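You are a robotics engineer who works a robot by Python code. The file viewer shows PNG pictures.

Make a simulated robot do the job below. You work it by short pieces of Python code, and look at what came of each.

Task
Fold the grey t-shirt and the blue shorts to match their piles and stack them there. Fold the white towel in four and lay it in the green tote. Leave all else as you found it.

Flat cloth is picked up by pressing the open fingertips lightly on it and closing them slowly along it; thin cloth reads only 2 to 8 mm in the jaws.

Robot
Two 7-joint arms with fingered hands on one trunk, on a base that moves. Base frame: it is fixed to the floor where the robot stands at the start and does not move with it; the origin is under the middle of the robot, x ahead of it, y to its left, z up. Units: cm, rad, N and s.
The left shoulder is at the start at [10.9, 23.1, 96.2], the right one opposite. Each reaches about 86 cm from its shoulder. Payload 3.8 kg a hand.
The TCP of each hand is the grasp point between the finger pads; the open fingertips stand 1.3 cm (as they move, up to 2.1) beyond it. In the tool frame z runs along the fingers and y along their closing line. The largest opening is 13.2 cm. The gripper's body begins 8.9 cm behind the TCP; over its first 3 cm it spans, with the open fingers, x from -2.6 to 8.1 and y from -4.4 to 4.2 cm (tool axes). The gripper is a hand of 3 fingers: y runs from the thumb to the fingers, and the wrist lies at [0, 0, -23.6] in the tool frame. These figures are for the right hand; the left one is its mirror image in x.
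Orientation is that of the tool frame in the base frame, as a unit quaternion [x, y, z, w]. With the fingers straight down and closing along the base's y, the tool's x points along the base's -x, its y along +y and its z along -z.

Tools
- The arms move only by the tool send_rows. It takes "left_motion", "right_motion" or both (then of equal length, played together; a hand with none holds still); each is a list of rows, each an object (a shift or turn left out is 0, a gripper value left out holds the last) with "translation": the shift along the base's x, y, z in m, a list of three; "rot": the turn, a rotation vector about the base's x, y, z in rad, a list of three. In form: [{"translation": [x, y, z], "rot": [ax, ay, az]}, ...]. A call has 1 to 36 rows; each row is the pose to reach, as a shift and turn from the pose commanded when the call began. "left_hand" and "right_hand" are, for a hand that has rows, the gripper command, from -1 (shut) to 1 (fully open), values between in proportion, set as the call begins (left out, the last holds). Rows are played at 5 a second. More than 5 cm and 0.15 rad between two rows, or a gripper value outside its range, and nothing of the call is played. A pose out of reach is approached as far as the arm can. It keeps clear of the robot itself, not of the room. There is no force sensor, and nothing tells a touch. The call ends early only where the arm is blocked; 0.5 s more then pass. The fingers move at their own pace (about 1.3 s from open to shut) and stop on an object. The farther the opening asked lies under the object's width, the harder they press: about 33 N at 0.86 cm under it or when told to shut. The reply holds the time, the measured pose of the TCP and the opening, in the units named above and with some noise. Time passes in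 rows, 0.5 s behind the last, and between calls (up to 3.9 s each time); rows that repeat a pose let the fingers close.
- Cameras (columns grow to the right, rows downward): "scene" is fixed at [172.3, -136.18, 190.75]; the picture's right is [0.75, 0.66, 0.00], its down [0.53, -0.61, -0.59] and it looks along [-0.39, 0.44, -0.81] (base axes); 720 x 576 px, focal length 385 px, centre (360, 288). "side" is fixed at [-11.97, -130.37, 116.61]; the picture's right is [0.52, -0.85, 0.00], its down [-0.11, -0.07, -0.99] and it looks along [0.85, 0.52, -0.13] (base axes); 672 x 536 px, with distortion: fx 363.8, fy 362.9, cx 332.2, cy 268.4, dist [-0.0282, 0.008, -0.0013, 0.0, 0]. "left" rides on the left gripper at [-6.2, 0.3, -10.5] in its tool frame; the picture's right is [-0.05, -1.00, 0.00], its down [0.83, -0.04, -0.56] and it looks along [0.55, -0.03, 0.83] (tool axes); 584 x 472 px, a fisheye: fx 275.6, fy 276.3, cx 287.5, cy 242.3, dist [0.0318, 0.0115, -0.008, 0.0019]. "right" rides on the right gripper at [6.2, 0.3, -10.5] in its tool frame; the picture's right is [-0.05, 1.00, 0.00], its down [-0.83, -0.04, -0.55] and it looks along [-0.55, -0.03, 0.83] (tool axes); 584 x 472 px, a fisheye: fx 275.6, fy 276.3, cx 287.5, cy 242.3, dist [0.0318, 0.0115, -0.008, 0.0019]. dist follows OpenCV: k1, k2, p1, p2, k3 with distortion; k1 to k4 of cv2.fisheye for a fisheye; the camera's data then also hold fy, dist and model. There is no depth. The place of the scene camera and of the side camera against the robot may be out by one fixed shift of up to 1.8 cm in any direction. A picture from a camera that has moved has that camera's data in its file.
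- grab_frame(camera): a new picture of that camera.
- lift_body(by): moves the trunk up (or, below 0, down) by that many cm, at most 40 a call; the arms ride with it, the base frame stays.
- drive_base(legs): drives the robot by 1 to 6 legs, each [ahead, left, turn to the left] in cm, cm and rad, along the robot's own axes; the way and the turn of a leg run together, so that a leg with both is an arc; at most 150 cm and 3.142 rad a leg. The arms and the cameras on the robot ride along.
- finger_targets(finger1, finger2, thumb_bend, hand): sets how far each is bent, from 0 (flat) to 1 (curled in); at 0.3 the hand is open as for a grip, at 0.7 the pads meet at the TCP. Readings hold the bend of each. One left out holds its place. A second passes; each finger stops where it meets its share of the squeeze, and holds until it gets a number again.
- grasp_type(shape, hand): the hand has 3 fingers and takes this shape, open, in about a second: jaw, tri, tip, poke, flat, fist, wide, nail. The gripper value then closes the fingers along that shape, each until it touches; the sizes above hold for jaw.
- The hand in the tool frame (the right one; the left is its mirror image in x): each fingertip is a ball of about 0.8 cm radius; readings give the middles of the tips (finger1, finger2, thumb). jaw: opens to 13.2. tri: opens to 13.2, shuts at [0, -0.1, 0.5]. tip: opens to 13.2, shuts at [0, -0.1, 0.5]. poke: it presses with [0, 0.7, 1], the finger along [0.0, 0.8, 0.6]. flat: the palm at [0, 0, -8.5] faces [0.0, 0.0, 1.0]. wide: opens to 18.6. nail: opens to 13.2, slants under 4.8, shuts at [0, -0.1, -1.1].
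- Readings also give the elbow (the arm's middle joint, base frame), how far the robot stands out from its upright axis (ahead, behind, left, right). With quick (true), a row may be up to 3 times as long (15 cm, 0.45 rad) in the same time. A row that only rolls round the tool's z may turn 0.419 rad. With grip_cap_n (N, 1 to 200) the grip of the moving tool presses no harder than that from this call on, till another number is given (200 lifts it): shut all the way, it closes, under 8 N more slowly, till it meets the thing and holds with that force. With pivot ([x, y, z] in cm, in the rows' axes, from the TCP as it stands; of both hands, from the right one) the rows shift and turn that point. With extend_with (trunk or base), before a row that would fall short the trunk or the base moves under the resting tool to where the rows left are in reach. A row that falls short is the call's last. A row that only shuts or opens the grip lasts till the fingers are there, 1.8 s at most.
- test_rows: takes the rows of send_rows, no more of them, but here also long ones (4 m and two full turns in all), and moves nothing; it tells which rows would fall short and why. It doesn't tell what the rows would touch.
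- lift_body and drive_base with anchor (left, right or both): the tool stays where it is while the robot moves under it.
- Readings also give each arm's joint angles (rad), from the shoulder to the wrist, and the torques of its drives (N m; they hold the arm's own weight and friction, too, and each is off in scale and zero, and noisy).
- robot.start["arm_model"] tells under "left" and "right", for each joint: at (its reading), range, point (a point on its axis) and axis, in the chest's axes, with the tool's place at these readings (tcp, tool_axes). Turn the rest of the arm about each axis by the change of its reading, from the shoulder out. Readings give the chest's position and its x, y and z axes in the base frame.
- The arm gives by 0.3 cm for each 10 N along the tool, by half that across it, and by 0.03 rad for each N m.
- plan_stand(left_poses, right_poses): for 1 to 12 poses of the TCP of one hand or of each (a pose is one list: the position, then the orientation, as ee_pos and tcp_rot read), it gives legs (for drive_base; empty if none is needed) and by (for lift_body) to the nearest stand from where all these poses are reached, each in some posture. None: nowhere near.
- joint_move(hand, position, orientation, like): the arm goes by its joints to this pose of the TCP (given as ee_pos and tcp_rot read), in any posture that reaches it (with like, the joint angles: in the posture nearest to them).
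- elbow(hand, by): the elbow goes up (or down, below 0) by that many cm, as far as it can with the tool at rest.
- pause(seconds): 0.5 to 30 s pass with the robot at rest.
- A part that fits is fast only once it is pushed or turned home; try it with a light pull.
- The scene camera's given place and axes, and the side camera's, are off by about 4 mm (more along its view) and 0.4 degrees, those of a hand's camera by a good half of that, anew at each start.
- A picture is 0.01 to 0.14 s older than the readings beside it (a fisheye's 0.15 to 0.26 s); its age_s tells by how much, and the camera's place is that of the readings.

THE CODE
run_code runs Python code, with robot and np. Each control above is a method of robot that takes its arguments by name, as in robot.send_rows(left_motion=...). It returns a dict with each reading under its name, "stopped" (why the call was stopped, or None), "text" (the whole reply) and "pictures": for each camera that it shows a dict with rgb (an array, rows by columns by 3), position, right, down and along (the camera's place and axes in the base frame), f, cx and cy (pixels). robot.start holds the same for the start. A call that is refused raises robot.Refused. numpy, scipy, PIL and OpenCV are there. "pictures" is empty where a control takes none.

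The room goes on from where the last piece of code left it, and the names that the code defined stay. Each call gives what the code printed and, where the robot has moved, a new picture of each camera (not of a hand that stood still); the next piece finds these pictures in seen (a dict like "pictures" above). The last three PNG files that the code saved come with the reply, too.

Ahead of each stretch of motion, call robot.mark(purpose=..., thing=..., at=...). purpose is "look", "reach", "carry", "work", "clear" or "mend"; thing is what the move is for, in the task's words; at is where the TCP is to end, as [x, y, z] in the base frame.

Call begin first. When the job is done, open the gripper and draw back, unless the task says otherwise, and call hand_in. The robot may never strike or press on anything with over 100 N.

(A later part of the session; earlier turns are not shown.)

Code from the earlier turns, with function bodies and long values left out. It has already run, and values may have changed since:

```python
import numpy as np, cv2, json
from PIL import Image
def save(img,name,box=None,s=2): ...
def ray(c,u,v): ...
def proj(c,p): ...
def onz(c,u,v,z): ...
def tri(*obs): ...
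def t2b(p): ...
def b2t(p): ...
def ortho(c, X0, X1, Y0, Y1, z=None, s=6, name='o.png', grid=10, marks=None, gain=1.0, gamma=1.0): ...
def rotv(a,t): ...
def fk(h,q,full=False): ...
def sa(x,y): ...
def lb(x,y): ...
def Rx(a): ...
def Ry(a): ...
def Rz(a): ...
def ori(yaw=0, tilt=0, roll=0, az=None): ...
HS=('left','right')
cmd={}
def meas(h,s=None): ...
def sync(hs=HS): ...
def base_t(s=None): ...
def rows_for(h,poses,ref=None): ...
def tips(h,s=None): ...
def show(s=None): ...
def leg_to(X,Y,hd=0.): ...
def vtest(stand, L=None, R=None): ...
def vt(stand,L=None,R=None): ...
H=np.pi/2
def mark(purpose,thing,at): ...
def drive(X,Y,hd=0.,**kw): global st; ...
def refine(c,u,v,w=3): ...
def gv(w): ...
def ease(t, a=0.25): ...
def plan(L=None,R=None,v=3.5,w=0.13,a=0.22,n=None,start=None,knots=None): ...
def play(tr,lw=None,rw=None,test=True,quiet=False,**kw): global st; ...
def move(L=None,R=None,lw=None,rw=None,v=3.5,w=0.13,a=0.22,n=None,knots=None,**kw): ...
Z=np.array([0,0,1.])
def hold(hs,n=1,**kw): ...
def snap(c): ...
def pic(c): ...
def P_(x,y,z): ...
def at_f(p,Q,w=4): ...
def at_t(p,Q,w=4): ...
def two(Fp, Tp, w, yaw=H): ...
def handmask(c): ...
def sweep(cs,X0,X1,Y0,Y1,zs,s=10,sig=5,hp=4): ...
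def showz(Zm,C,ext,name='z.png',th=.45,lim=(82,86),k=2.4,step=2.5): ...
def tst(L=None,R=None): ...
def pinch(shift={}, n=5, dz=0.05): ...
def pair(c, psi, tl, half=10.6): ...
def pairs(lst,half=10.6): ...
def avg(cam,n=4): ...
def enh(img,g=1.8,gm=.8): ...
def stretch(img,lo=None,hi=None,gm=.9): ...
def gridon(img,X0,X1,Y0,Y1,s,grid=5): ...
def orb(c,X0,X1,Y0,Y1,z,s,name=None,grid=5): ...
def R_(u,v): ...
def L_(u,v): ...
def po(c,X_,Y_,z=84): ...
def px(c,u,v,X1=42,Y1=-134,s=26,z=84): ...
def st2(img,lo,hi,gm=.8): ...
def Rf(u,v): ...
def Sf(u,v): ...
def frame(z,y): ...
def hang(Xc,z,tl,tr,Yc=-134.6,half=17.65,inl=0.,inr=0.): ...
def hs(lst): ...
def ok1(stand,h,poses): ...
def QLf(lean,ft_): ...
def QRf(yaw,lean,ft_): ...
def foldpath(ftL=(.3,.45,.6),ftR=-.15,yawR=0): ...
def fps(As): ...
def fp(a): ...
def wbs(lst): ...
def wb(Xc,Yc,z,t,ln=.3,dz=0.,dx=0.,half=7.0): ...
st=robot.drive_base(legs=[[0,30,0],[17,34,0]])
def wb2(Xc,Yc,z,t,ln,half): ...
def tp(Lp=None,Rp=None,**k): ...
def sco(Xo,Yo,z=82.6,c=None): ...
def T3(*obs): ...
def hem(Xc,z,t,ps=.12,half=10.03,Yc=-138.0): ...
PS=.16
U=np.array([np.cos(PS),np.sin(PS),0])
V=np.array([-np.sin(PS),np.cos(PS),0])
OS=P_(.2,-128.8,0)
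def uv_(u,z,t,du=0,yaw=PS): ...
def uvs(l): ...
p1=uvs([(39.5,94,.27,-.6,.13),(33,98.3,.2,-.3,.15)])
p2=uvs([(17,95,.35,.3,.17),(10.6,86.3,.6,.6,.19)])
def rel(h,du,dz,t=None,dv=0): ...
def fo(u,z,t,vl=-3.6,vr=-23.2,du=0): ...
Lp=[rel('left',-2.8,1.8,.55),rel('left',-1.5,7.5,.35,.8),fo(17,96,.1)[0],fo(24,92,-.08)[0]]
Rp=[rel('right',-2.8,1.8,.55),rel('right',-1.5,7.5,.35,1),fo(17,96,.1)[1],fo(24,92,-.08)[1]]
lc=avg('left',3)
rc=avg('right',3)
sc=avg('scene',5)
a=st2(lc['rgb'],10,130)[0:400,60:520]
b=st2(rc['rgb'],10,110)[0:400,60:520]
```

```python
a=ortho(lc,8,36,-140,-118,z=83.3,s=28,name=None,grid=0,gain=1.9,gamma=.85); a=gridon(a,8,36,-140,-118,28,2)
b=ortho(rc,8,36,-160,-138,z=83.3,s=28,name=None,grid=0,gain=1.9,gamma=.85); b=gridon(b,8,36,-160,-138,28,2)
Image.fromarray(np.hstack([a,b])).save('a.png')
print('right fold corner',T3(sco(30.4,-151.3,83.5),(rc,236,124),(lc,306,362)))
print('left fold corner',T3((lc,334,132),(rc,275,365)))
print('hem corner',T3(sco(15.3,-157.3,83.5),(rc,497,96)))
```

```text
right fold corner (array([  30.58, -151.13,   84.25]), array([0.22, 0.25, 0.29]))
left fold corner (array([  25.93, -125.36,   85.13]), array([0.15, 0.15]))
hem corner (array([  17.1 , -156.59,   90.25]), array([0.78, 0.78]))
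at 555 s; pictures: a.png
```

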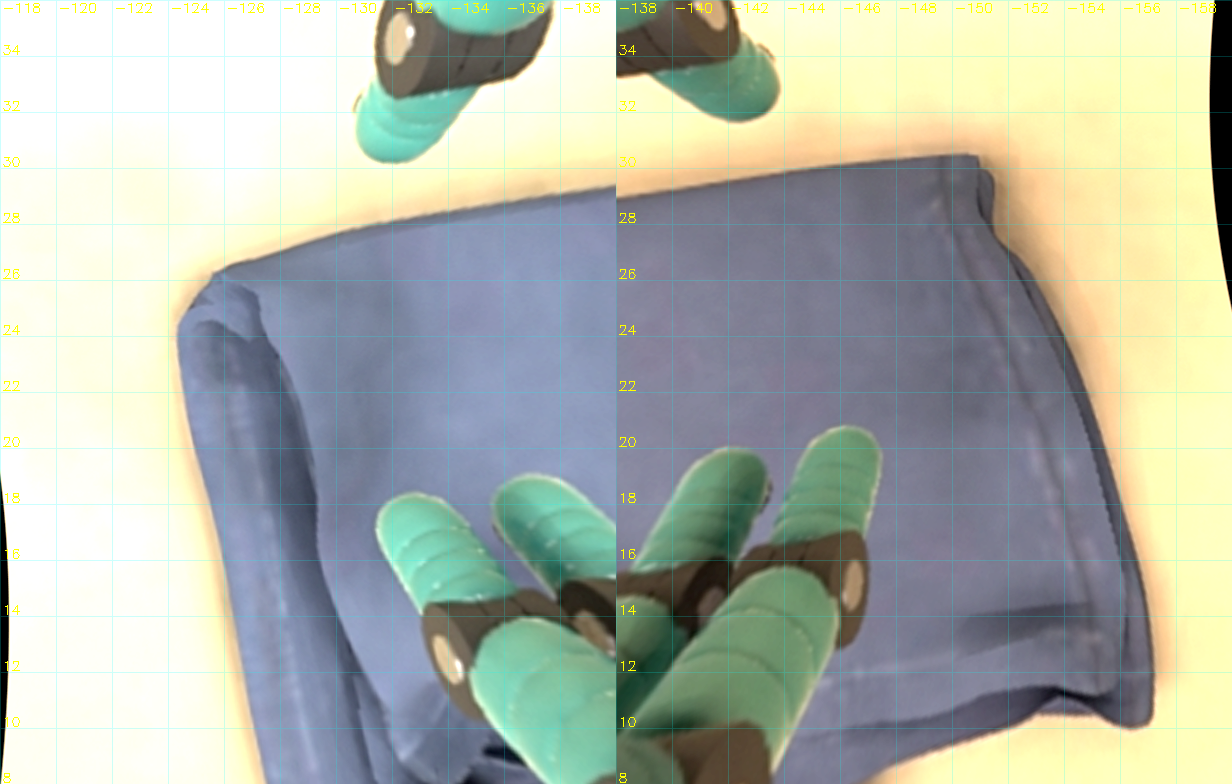

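```python
def fg(u,v,z,t,w):
    Q=ori(H+PS,t,az=PS); return at_t(OS+U*u+V*v+Z*z,Q,w)
gl=fg(28.4,-4.75,83.02,-.125,6); gr=fg(28.2,-23.8,83.02,-.125,6)
print(gl[0],gr[0])
def pl(Xc,z,t,dY=0): 
    Q=ori(H,t,az=0); return (P_(Xc,-184.2+dY,z),Q),(P_(Xc,-203.3+dY,z),Q)
lay=[pl(36,109,.3),pl(28,101,.4),pl(18.5,93,.55),pl(9.7,87.5,.7)]
print(vt((-31,-193.5,0),L=[x[0] for x in lay],R=[x[1] for x in lay]))
move(L=[gl],R=[gr],lw=6,rw=6,v=2.2)
print(tips('left'),tips('right'))
a=enh(pic('left')['rgb'],1.7)[70:330,130:450]; b=enh(pic('right')['rgb'],1.7)[70:330,130:450]
save(np.hstack([a,b]),'a.png',s=3)
```

```text
[  25.23 -129.57   83.93] [  28.06 -148.41   83.93]
every row is in reach
t 556.7 stopped None base [ -30.17 -136.54   -0.  ] chest z 116.67
  left p [  25.15 -129.48   84.06] err [-0.08  0.09  0.13] rerr 0.005 w 5.98 tipz [84.09 83.98 83.23] 
     q [ 1.54  0.5  -1.27  1.02 -1.6   1.51  0.97] tau [17.16  5.6   5.17  0.9  -0.01 -0.04 -0.07] elb [   6.08 -109.72  111.61]
  right p [  28.01 -148.36   83.99] err [-0.05  0.05  0.06] rerr 0.002 w 6.0 tipz [83.93 83.91 83.09] 
     q [ 1.47  0.45 -1.04  0.84  1.31 -1.64 -2.66] tau [16.1   4.96  5.7   2.73 -0.21 -0.04 -0.07] elb [   5.6  -163.36  109.81]
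[[  21.2  -128.85   84.09]
 [  21.5  -131.32   83.98]
 [  28.93 -128.9    83.23]] [[  24.38 -150.14   83.93]
 [  23.96 -147.79   83.91]
 [  31.78 -147.71   83.09]]
at 557 s; pictures: scene, right, left, side, a.png
```

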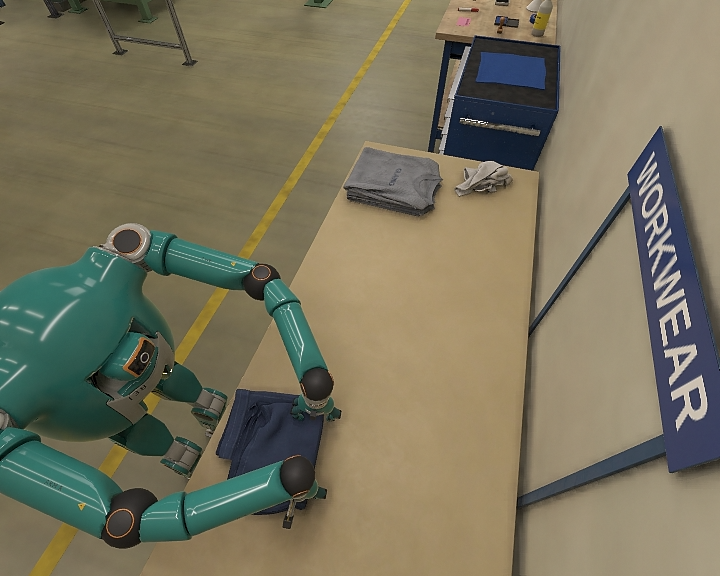

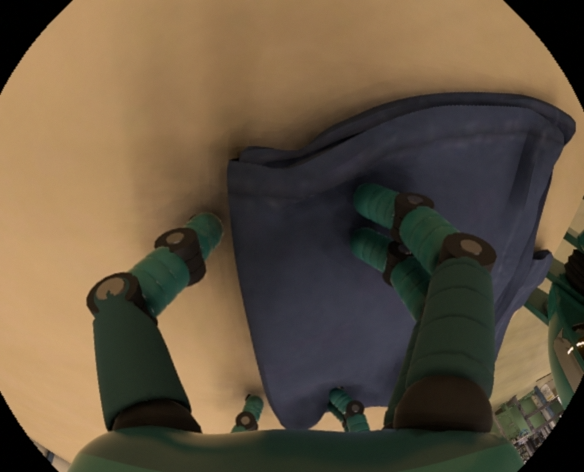

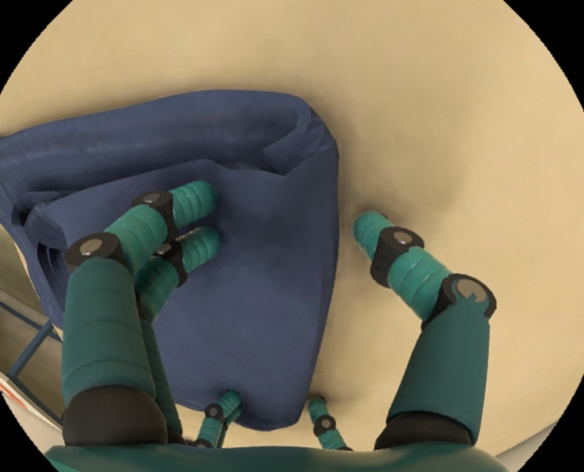

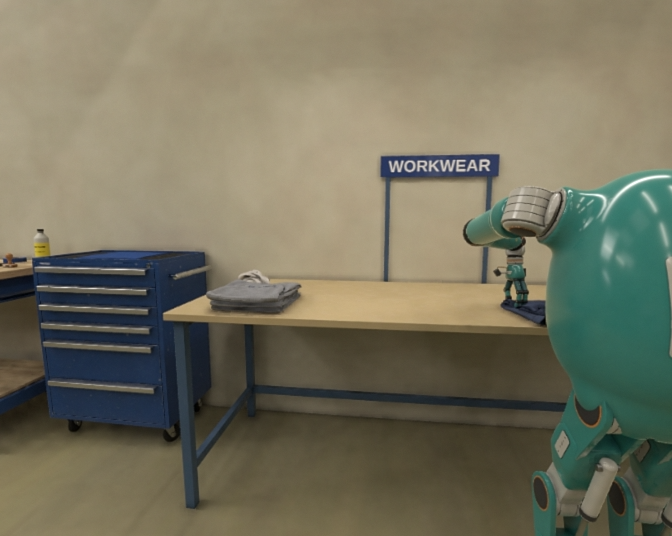

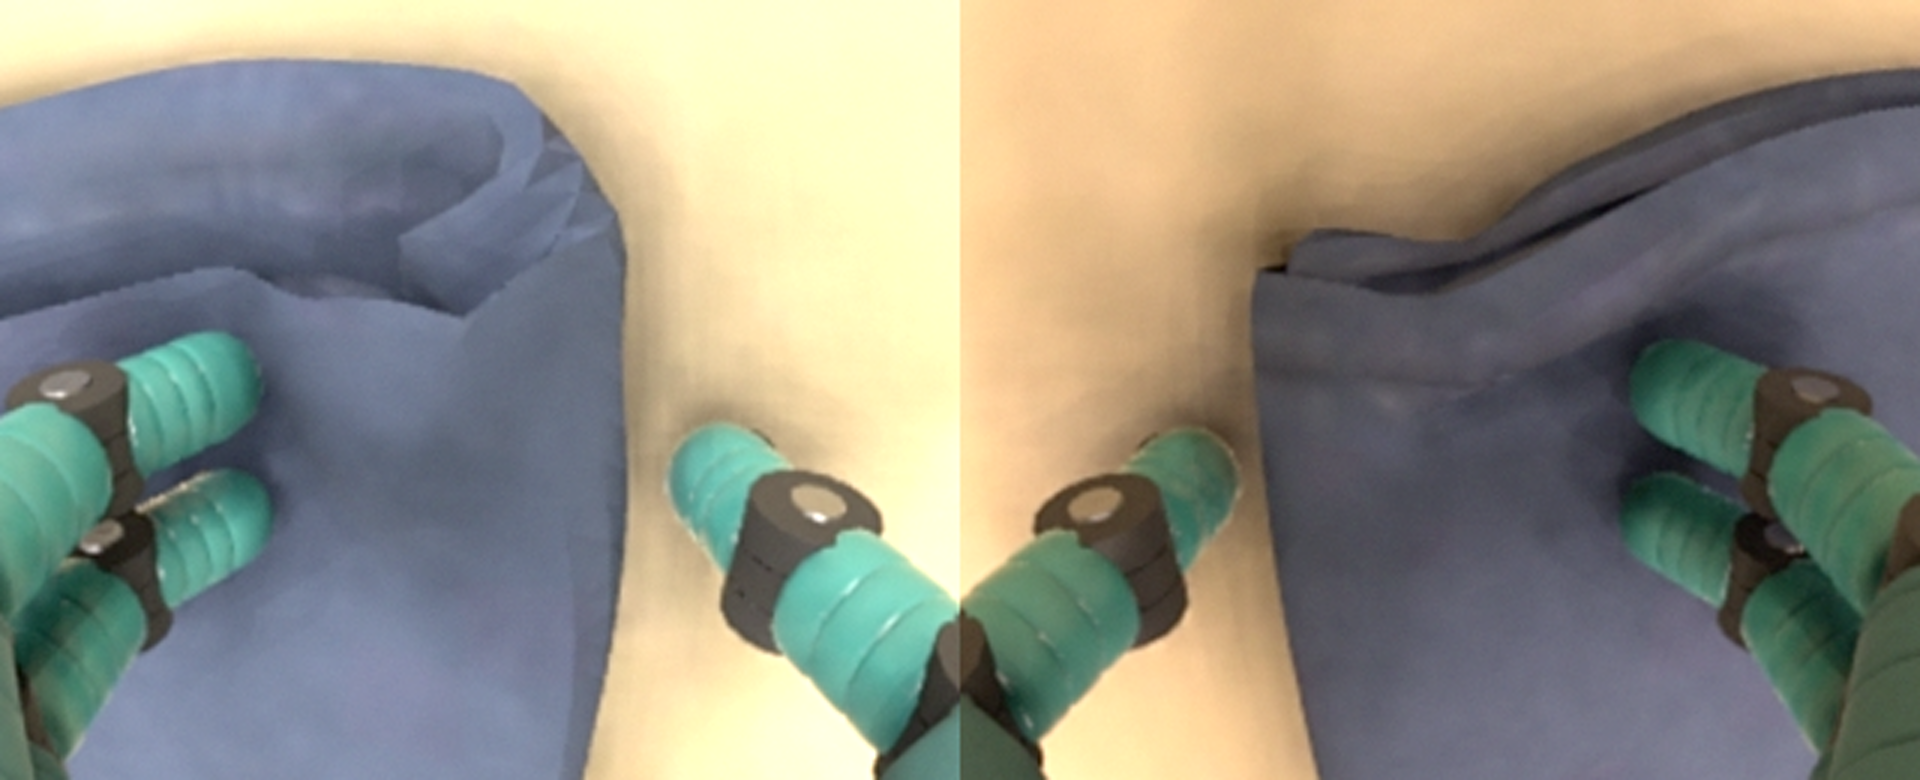

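```python
fs=[.1,.28,.46,.64,.82,1]
tr={'left':[fg(28.4-4.2*f,-4.75,82.85+.25*f,-.125-.1*f,6-4.8*f) for f in fs],
    'right':[fg(28.2-4.1*f,-23.8,82.95+.15*f,-.125-.09*f,6-4.8*f) for f in fs]}
r=tst(tr['left'],tr['right']); print(r)
assert 'every row' in r
mark('carry','blue shorts',(9.7,-203.3,87.5))
play(tr,test=False,quiet=True,grip_cap_n=7,lw=0,rw=0)
print(st['left_width'],st['right_width'],tips('left')[:,2],tips('right')[:,2])
hold(['left','right'],1,grip_cap_n=30,lw=0,rw=0,quiet=True)
move(L=[rel('left',.5,6,-.02)],R=[rel('right',.5,6,-.02)],v=2)
a=enh(pic('left')['rgb'],1.7)[40:400,130:450]; b=enh(pic('right')['rgb'],1.7)[40:400,130:450]
save(np.hstack([a,b]),'a.png',s=3)
```

```text
every row is in reach
2.83 2.58 [84.06 83.89 83.07] [83.86 84.08 83.15]
t 560.6 stopped None base [ -30.17 -136.54   -0.  ] chest z 116.71
  left p [  23.78 -129.81   89.9 ] err [-0.21 -0.04  0.05] rerr 0.005 w 1.23 tipz [89.48 89.56 89.68] 
     q [ 1.6   0.63 -1.25  1.3  -1.62  1.54  1.15] tau [18.38  5.22  6.61 -0.34 -0.06  0.32 -0.15] elb [   5.88 -106.52  114.92]
  right p [  26.91 -148.53   89.96] err [-0.01  0.07  0.12] rerr 0.005 w 1.05 tipz [89.6  89.56 89.69] 
     q [ 1.46  0.61 -0.97  1.19  1.31 -1.69 -2.48] tau [17.02  6.07  6.73  2.21 -0.29 -0.2  -0.09] elb [   5.1  -168.75  111.13]
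at 561 s; pictures: scene, right, left, side, a.png
```

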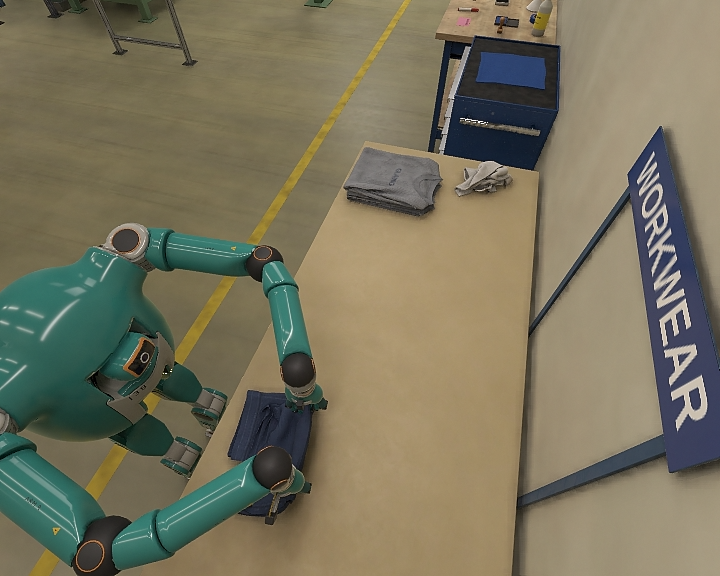

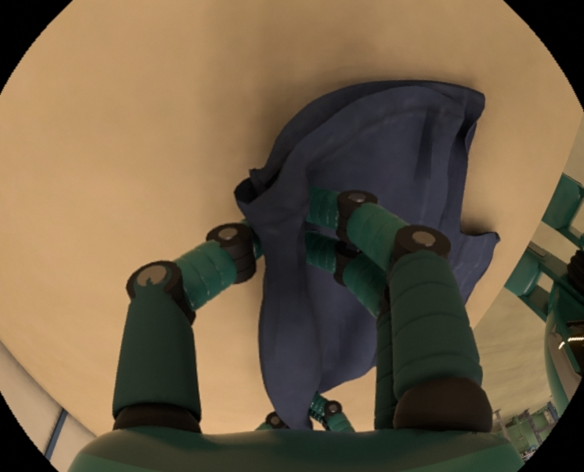

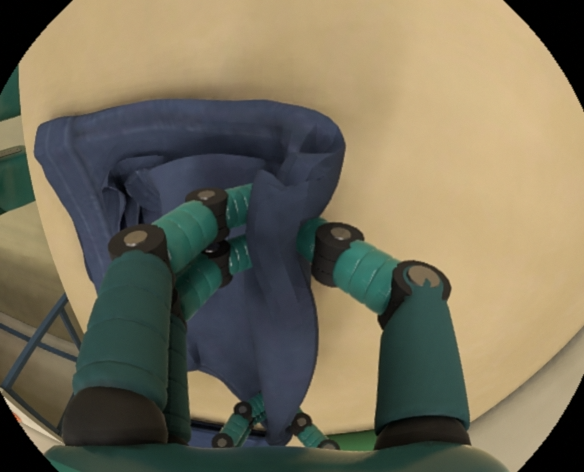

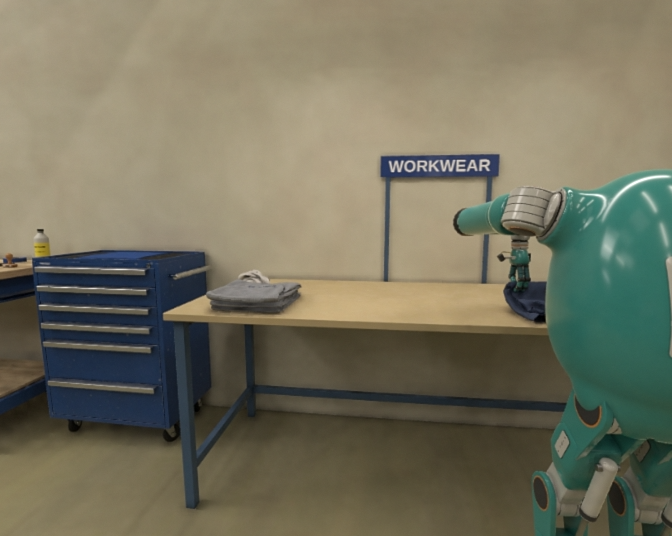

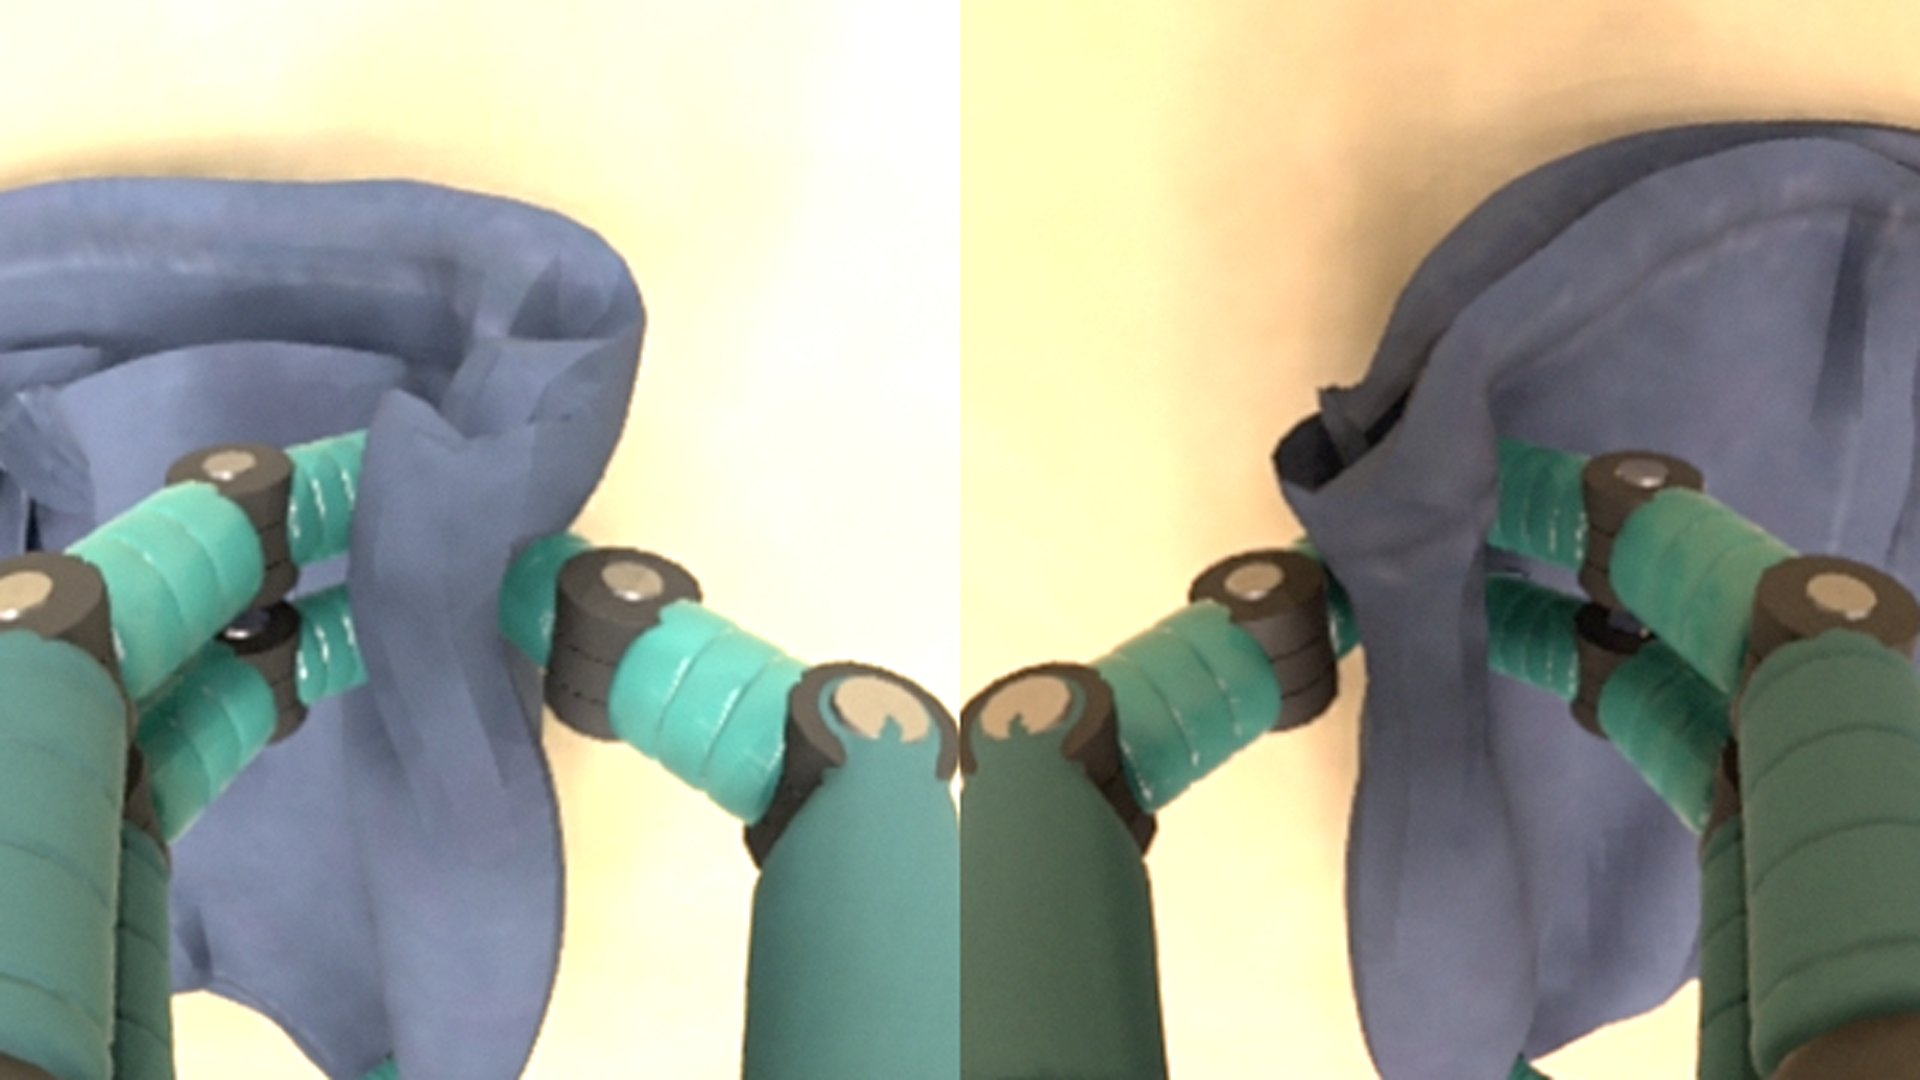

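```python
def pk(Xc,Yc,z,t,ps=0,half=9.6):
    Q=ori(H+ps,t,az=ps); d=np.array([-np.sin(ps),np.cos(ps),0])*half; c=P_(Xc,Yc,z); return (c+d,Q),(c-d,Q)
def pks(l):
    w=[pk(*a) for a in l]; return dict(L=[x[0] for x in w],R=[x[1] for x in w])
p=pks([(26,-139.2,100,.05,.13),(28.5,-139.5,108,.15,.06),(32,-139.5,112,.25,0)])
print(tp(p['L'],p['R']))
move(**p,v=2.8)
lc=avg('left',3); rc=avg('right',3); sc=avg('scene',5); sd=avg('side',4)
save(stretch(sc['rgb'][360:576,200:400]),'a.png',s=5)
a=st2(lc['rgb'],10,130)[0:400,100:480]; b=st2(rc['rgb'],10,110)[0:400,100:480]
save(np.hstack([a,b]),'b.png',s=2.4)
save(enh(sd['rgb']),'c.png',box=(470,170,600,340),s=6)
```

```text
(9, 'every row is in reach')
t 563.5 stopped None base [ -30.17 -136.54   -0.  ] chest z 116.7
  left p [  31.78 -129.83  112.02] err [-0.22  0.07  0.02] rerr 0.005 w 1.18 tipz [111.33 111.41 112.02] 
     q [ 1.96  0.62 -1.17  1.03 -1.64  1.67  0.83] tau [18.17  6.99  5.46 -0.8  -0.56 -0.01 -0.07] elb [   5.36 -109.74  126.66]
  right p [  31.85 -148.9   112.19] err [-0.15  0.2   0.19] rerr 0.005 w 1.05 tipz [111.56 111.53 112.24] 
     q [ 1.83  0.7  -0.95  1.13  1.36 -1.78 -2.37] tau [17.12  6.4   7.02  1.49 -0.59 -0.1   0.05] elb [   5.06 -167.47  124.02]
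at 566 s; pictures: scene, right, left, side, a.png, b.png, c.png
```

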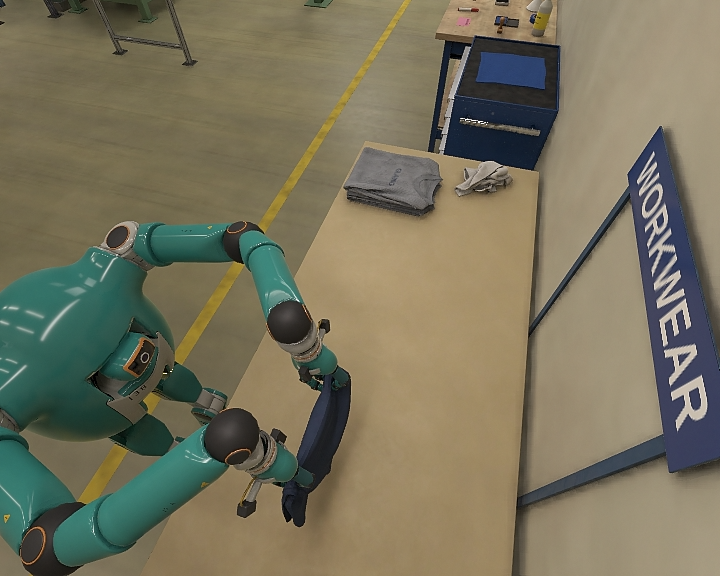

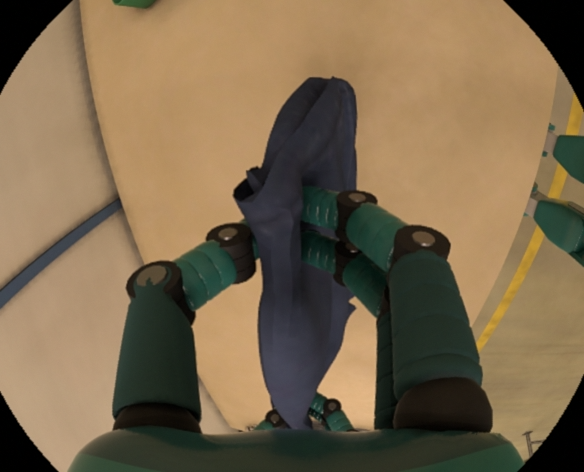

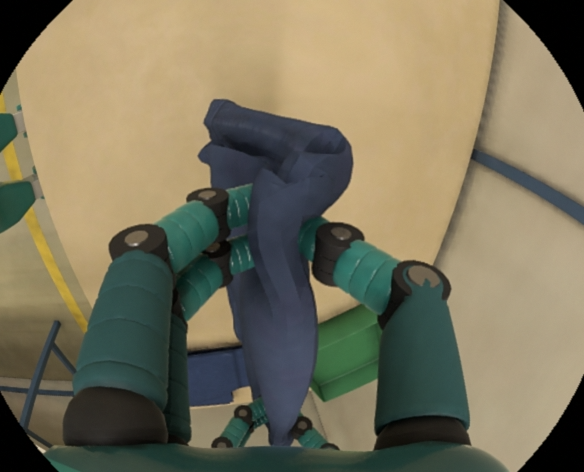

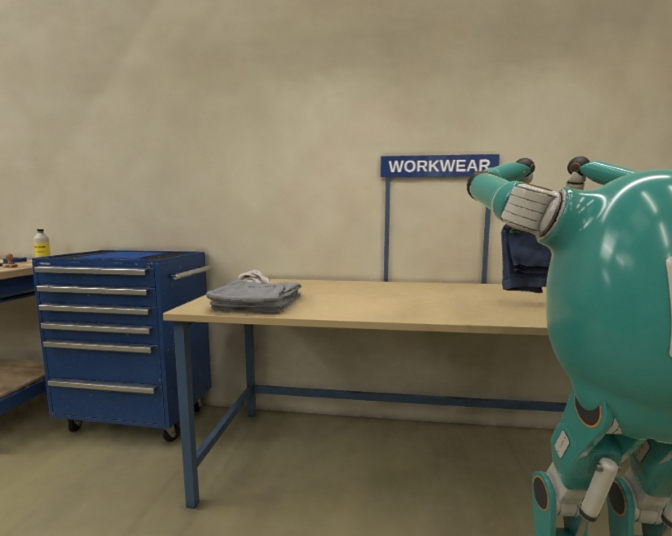

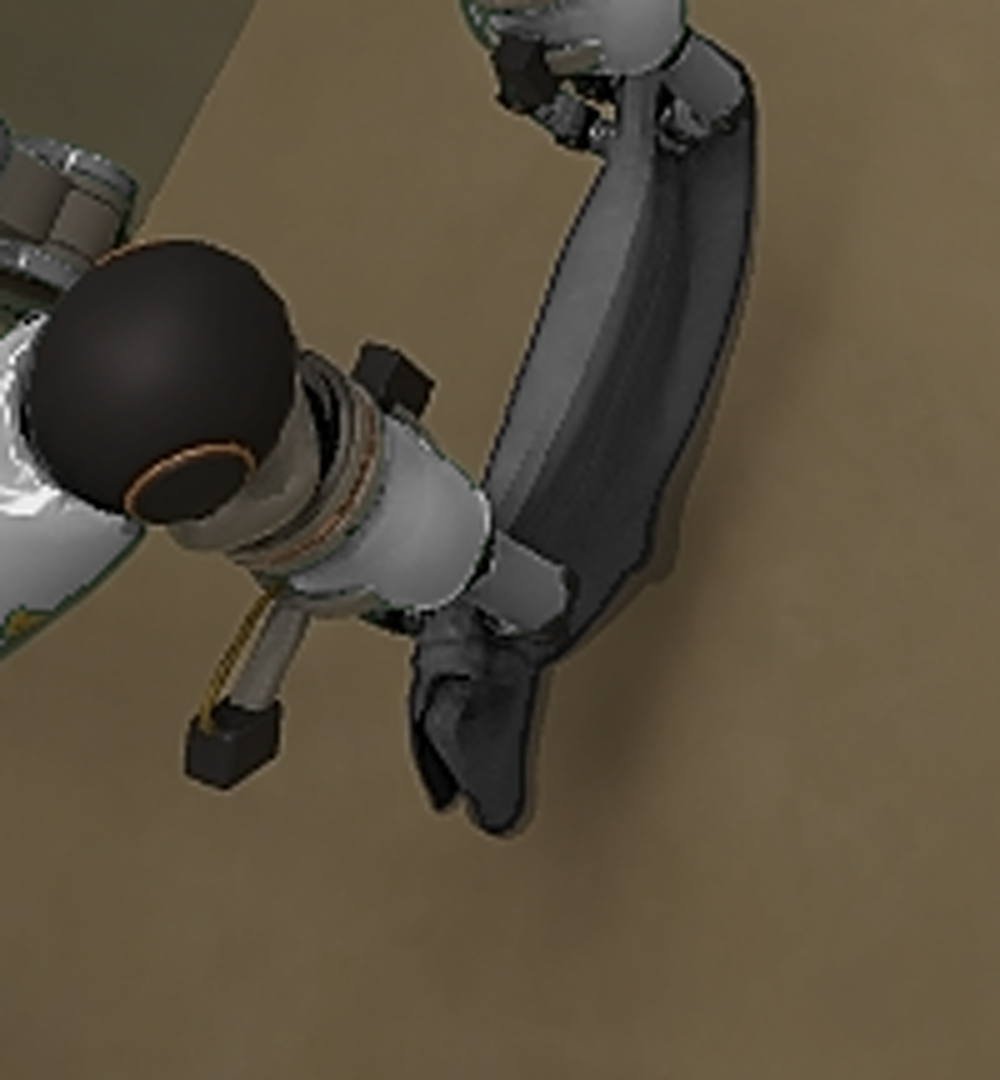

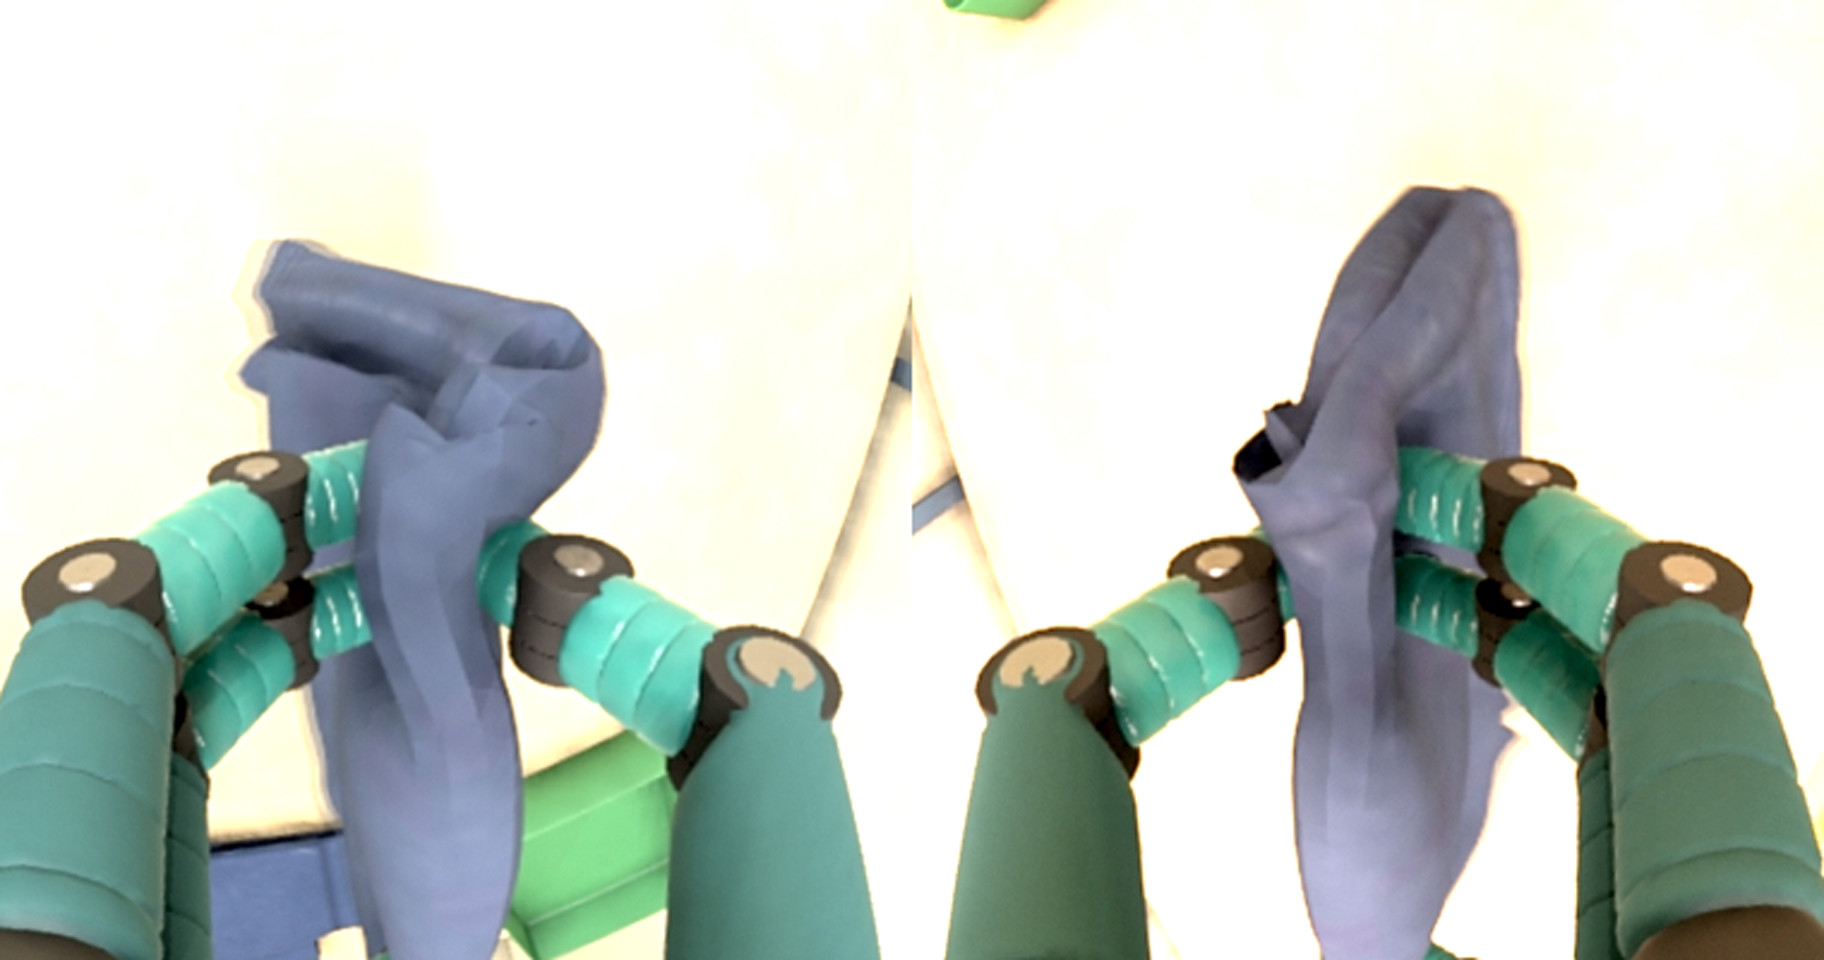

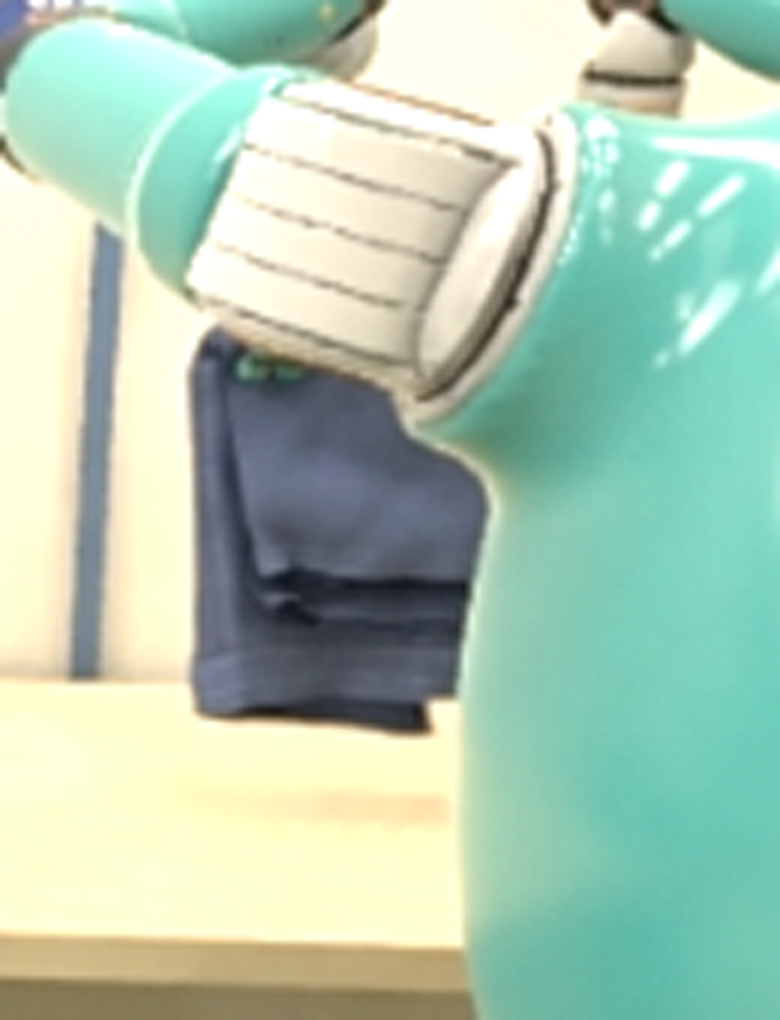

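```python
print('band left corner',T3((lc,220,101),(sd,502.8,288.7)))
print('band right',T3((sc,200+650/5,360+555/5),(sd,541.7,291.7)))
drive(-30.5,-190.9)
hold(['left','right'],2,quiet=True) if False else None
lc=avg('left',3); rc=avg('right',3)
a=ortho(lc,0,45,-200,-170,z=84.6,s=20,name=None,grid=0,gain=1.7,gamma=.85); a=gridon(a,0,45,-200,-170,20,5)
b=ortho(rc,0,45,-220,-190,z=84.6,s=20,name=None,grid=0,gain=1.7,gamma=.85); b=gridon(b,0,45,-220,-190,20,5)
Image.fromarray(np.hstack([a,b])).save('a.png')
```

```text
band left corner (array([  29.44, -126.83,   89.36]), array([0.37, 0.37]))
band right (array([  33.95, -143.03,   87.78]), array([0.79, 0.79]))
t 571.5 stopped None base [ -30.52 -191.41    0.  ] chest z 116.65
  left p [  31.65 -184.57  111.82] err [0. 0. 0.] rerr 0.000 w 1.17 tipz [111.13 111.21 111.82] 
     q [ 1.96  0.62 -1.17  1.03 -1.64  1.67  0.83] tau [18.24  6.68  5.59 -0.66 -0.51 -0.01 -0.1 ] elb [   5.01 -164.48  126.51]
  right p [  31.57 -203.59  112.04] err [0. 0. 0.] rerr 0.000 w 1.05 tipz [111.41 111.39 112.09] 
     q [ 1.83  0.7  -0.95  1.13  1.36 -1.78 -2.37] tau [17.08  6.19  6.79  1.43 -0.73 -0.01 -0.01] elb [   4.81 -222.08  123.92]
at 573 s; pictures: scene, right, left, side, a.png
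```

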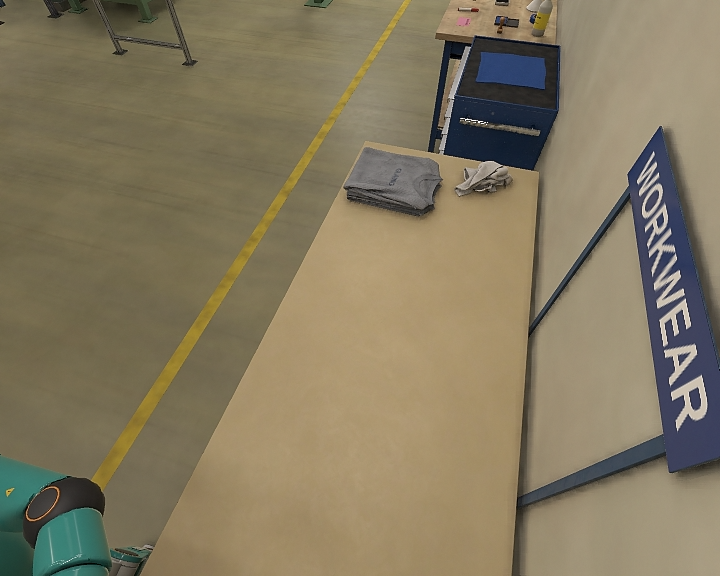

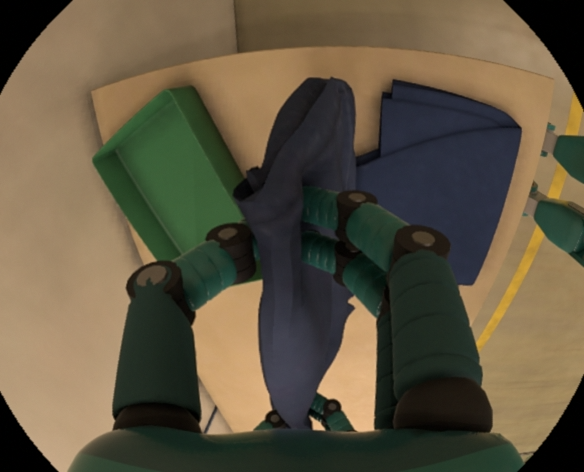

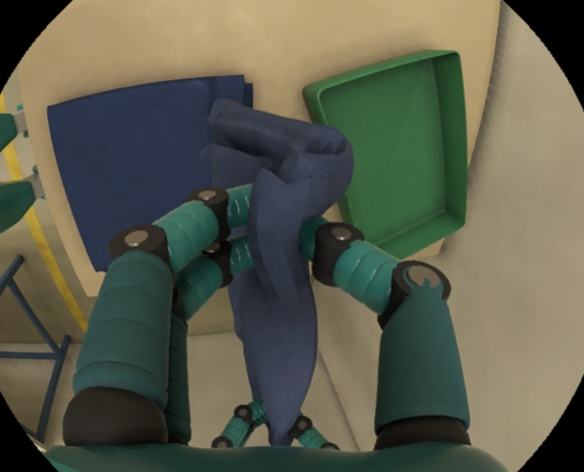

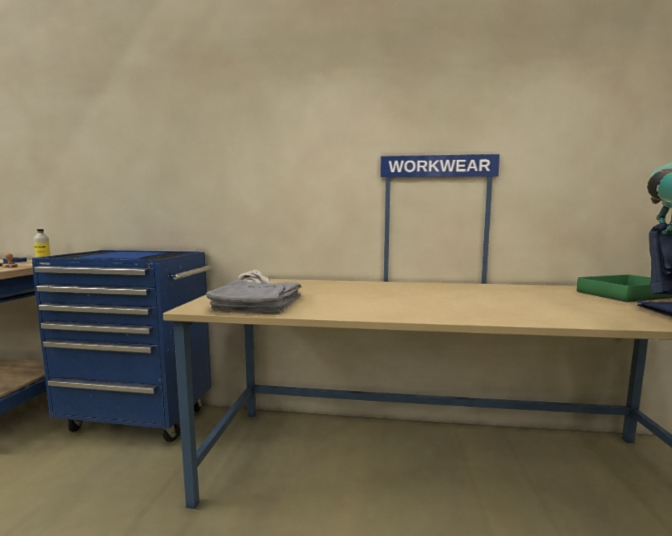

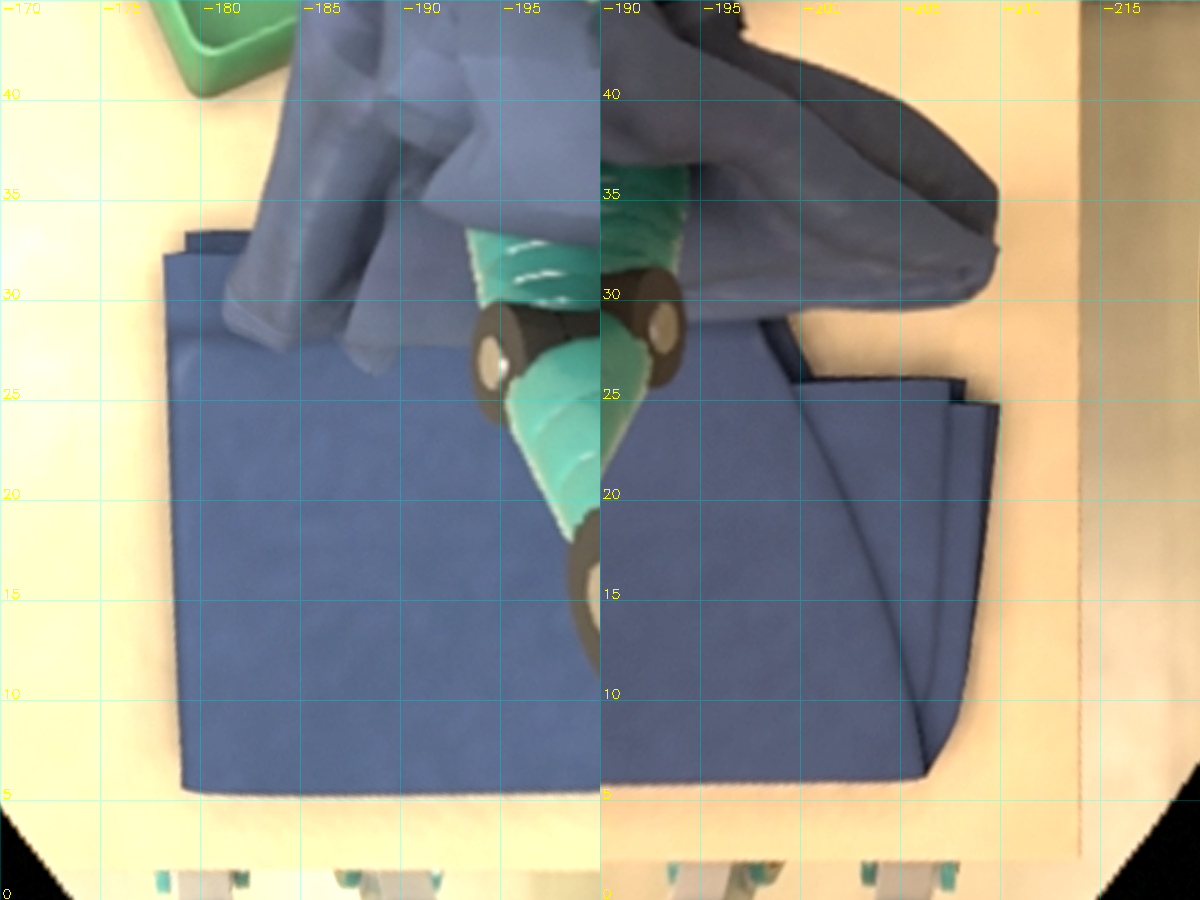

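```python
p=pks([(36.3,-192.0,110.3,.3,.02),(35.3,-191.7,107.6,.32,.02),(28,-192.1,101,.42,.02)])
print(tp(p['L'],p['R']))
move(**p,v=1.8)
lc=avg('left',2); rc=avg('right',2); sd=avg('side',4)
a=st2(lc['rgb'],10,130)[0:400,60:480]; b=st2(rc['rgb'],10,110)[0:400,100:520]
save(np.hstack([a,b]),'b.png',s=2.3)
save(enh(sd['rgb']),'c.png',box=(590,200,672,330),s=7)
```

```text
(7, 'every row is in reach')
t 575.9 stopped None base [ -30.52 -191.44    0.  ] chest z 116.63
  left p [  27.74 -182.52  101.06] err [-0.07 -0.01  0.06] rerr 0.007 w 1.17 tipz [100.19 100.25 101.22] 
     q [ 1.74  0.83 -1.24  1.63 -1.87  1.46  1.22] tau [16.78  5.83  7.01 -1.49 -0.56  0.47 -0.14] elb [   3.89 -156.24  121.  ]
  right p [  28.29 -201.67  100.98] err [ 0.1   0.03 -0.02] rerr 0.006 w 1.05 tipz [100.31 100.18 101.24] 
     q [ 1.58  0.8  -1.01  1.63  1.16 -1.58 -2.06] tau [14.89  6.74  7.88  1.4  -0.87 -0.38  0.04] elb [   3.93 -227.34  116.73]
at 577 s; pictures: scene, right, left, side, b.png, c.png
```

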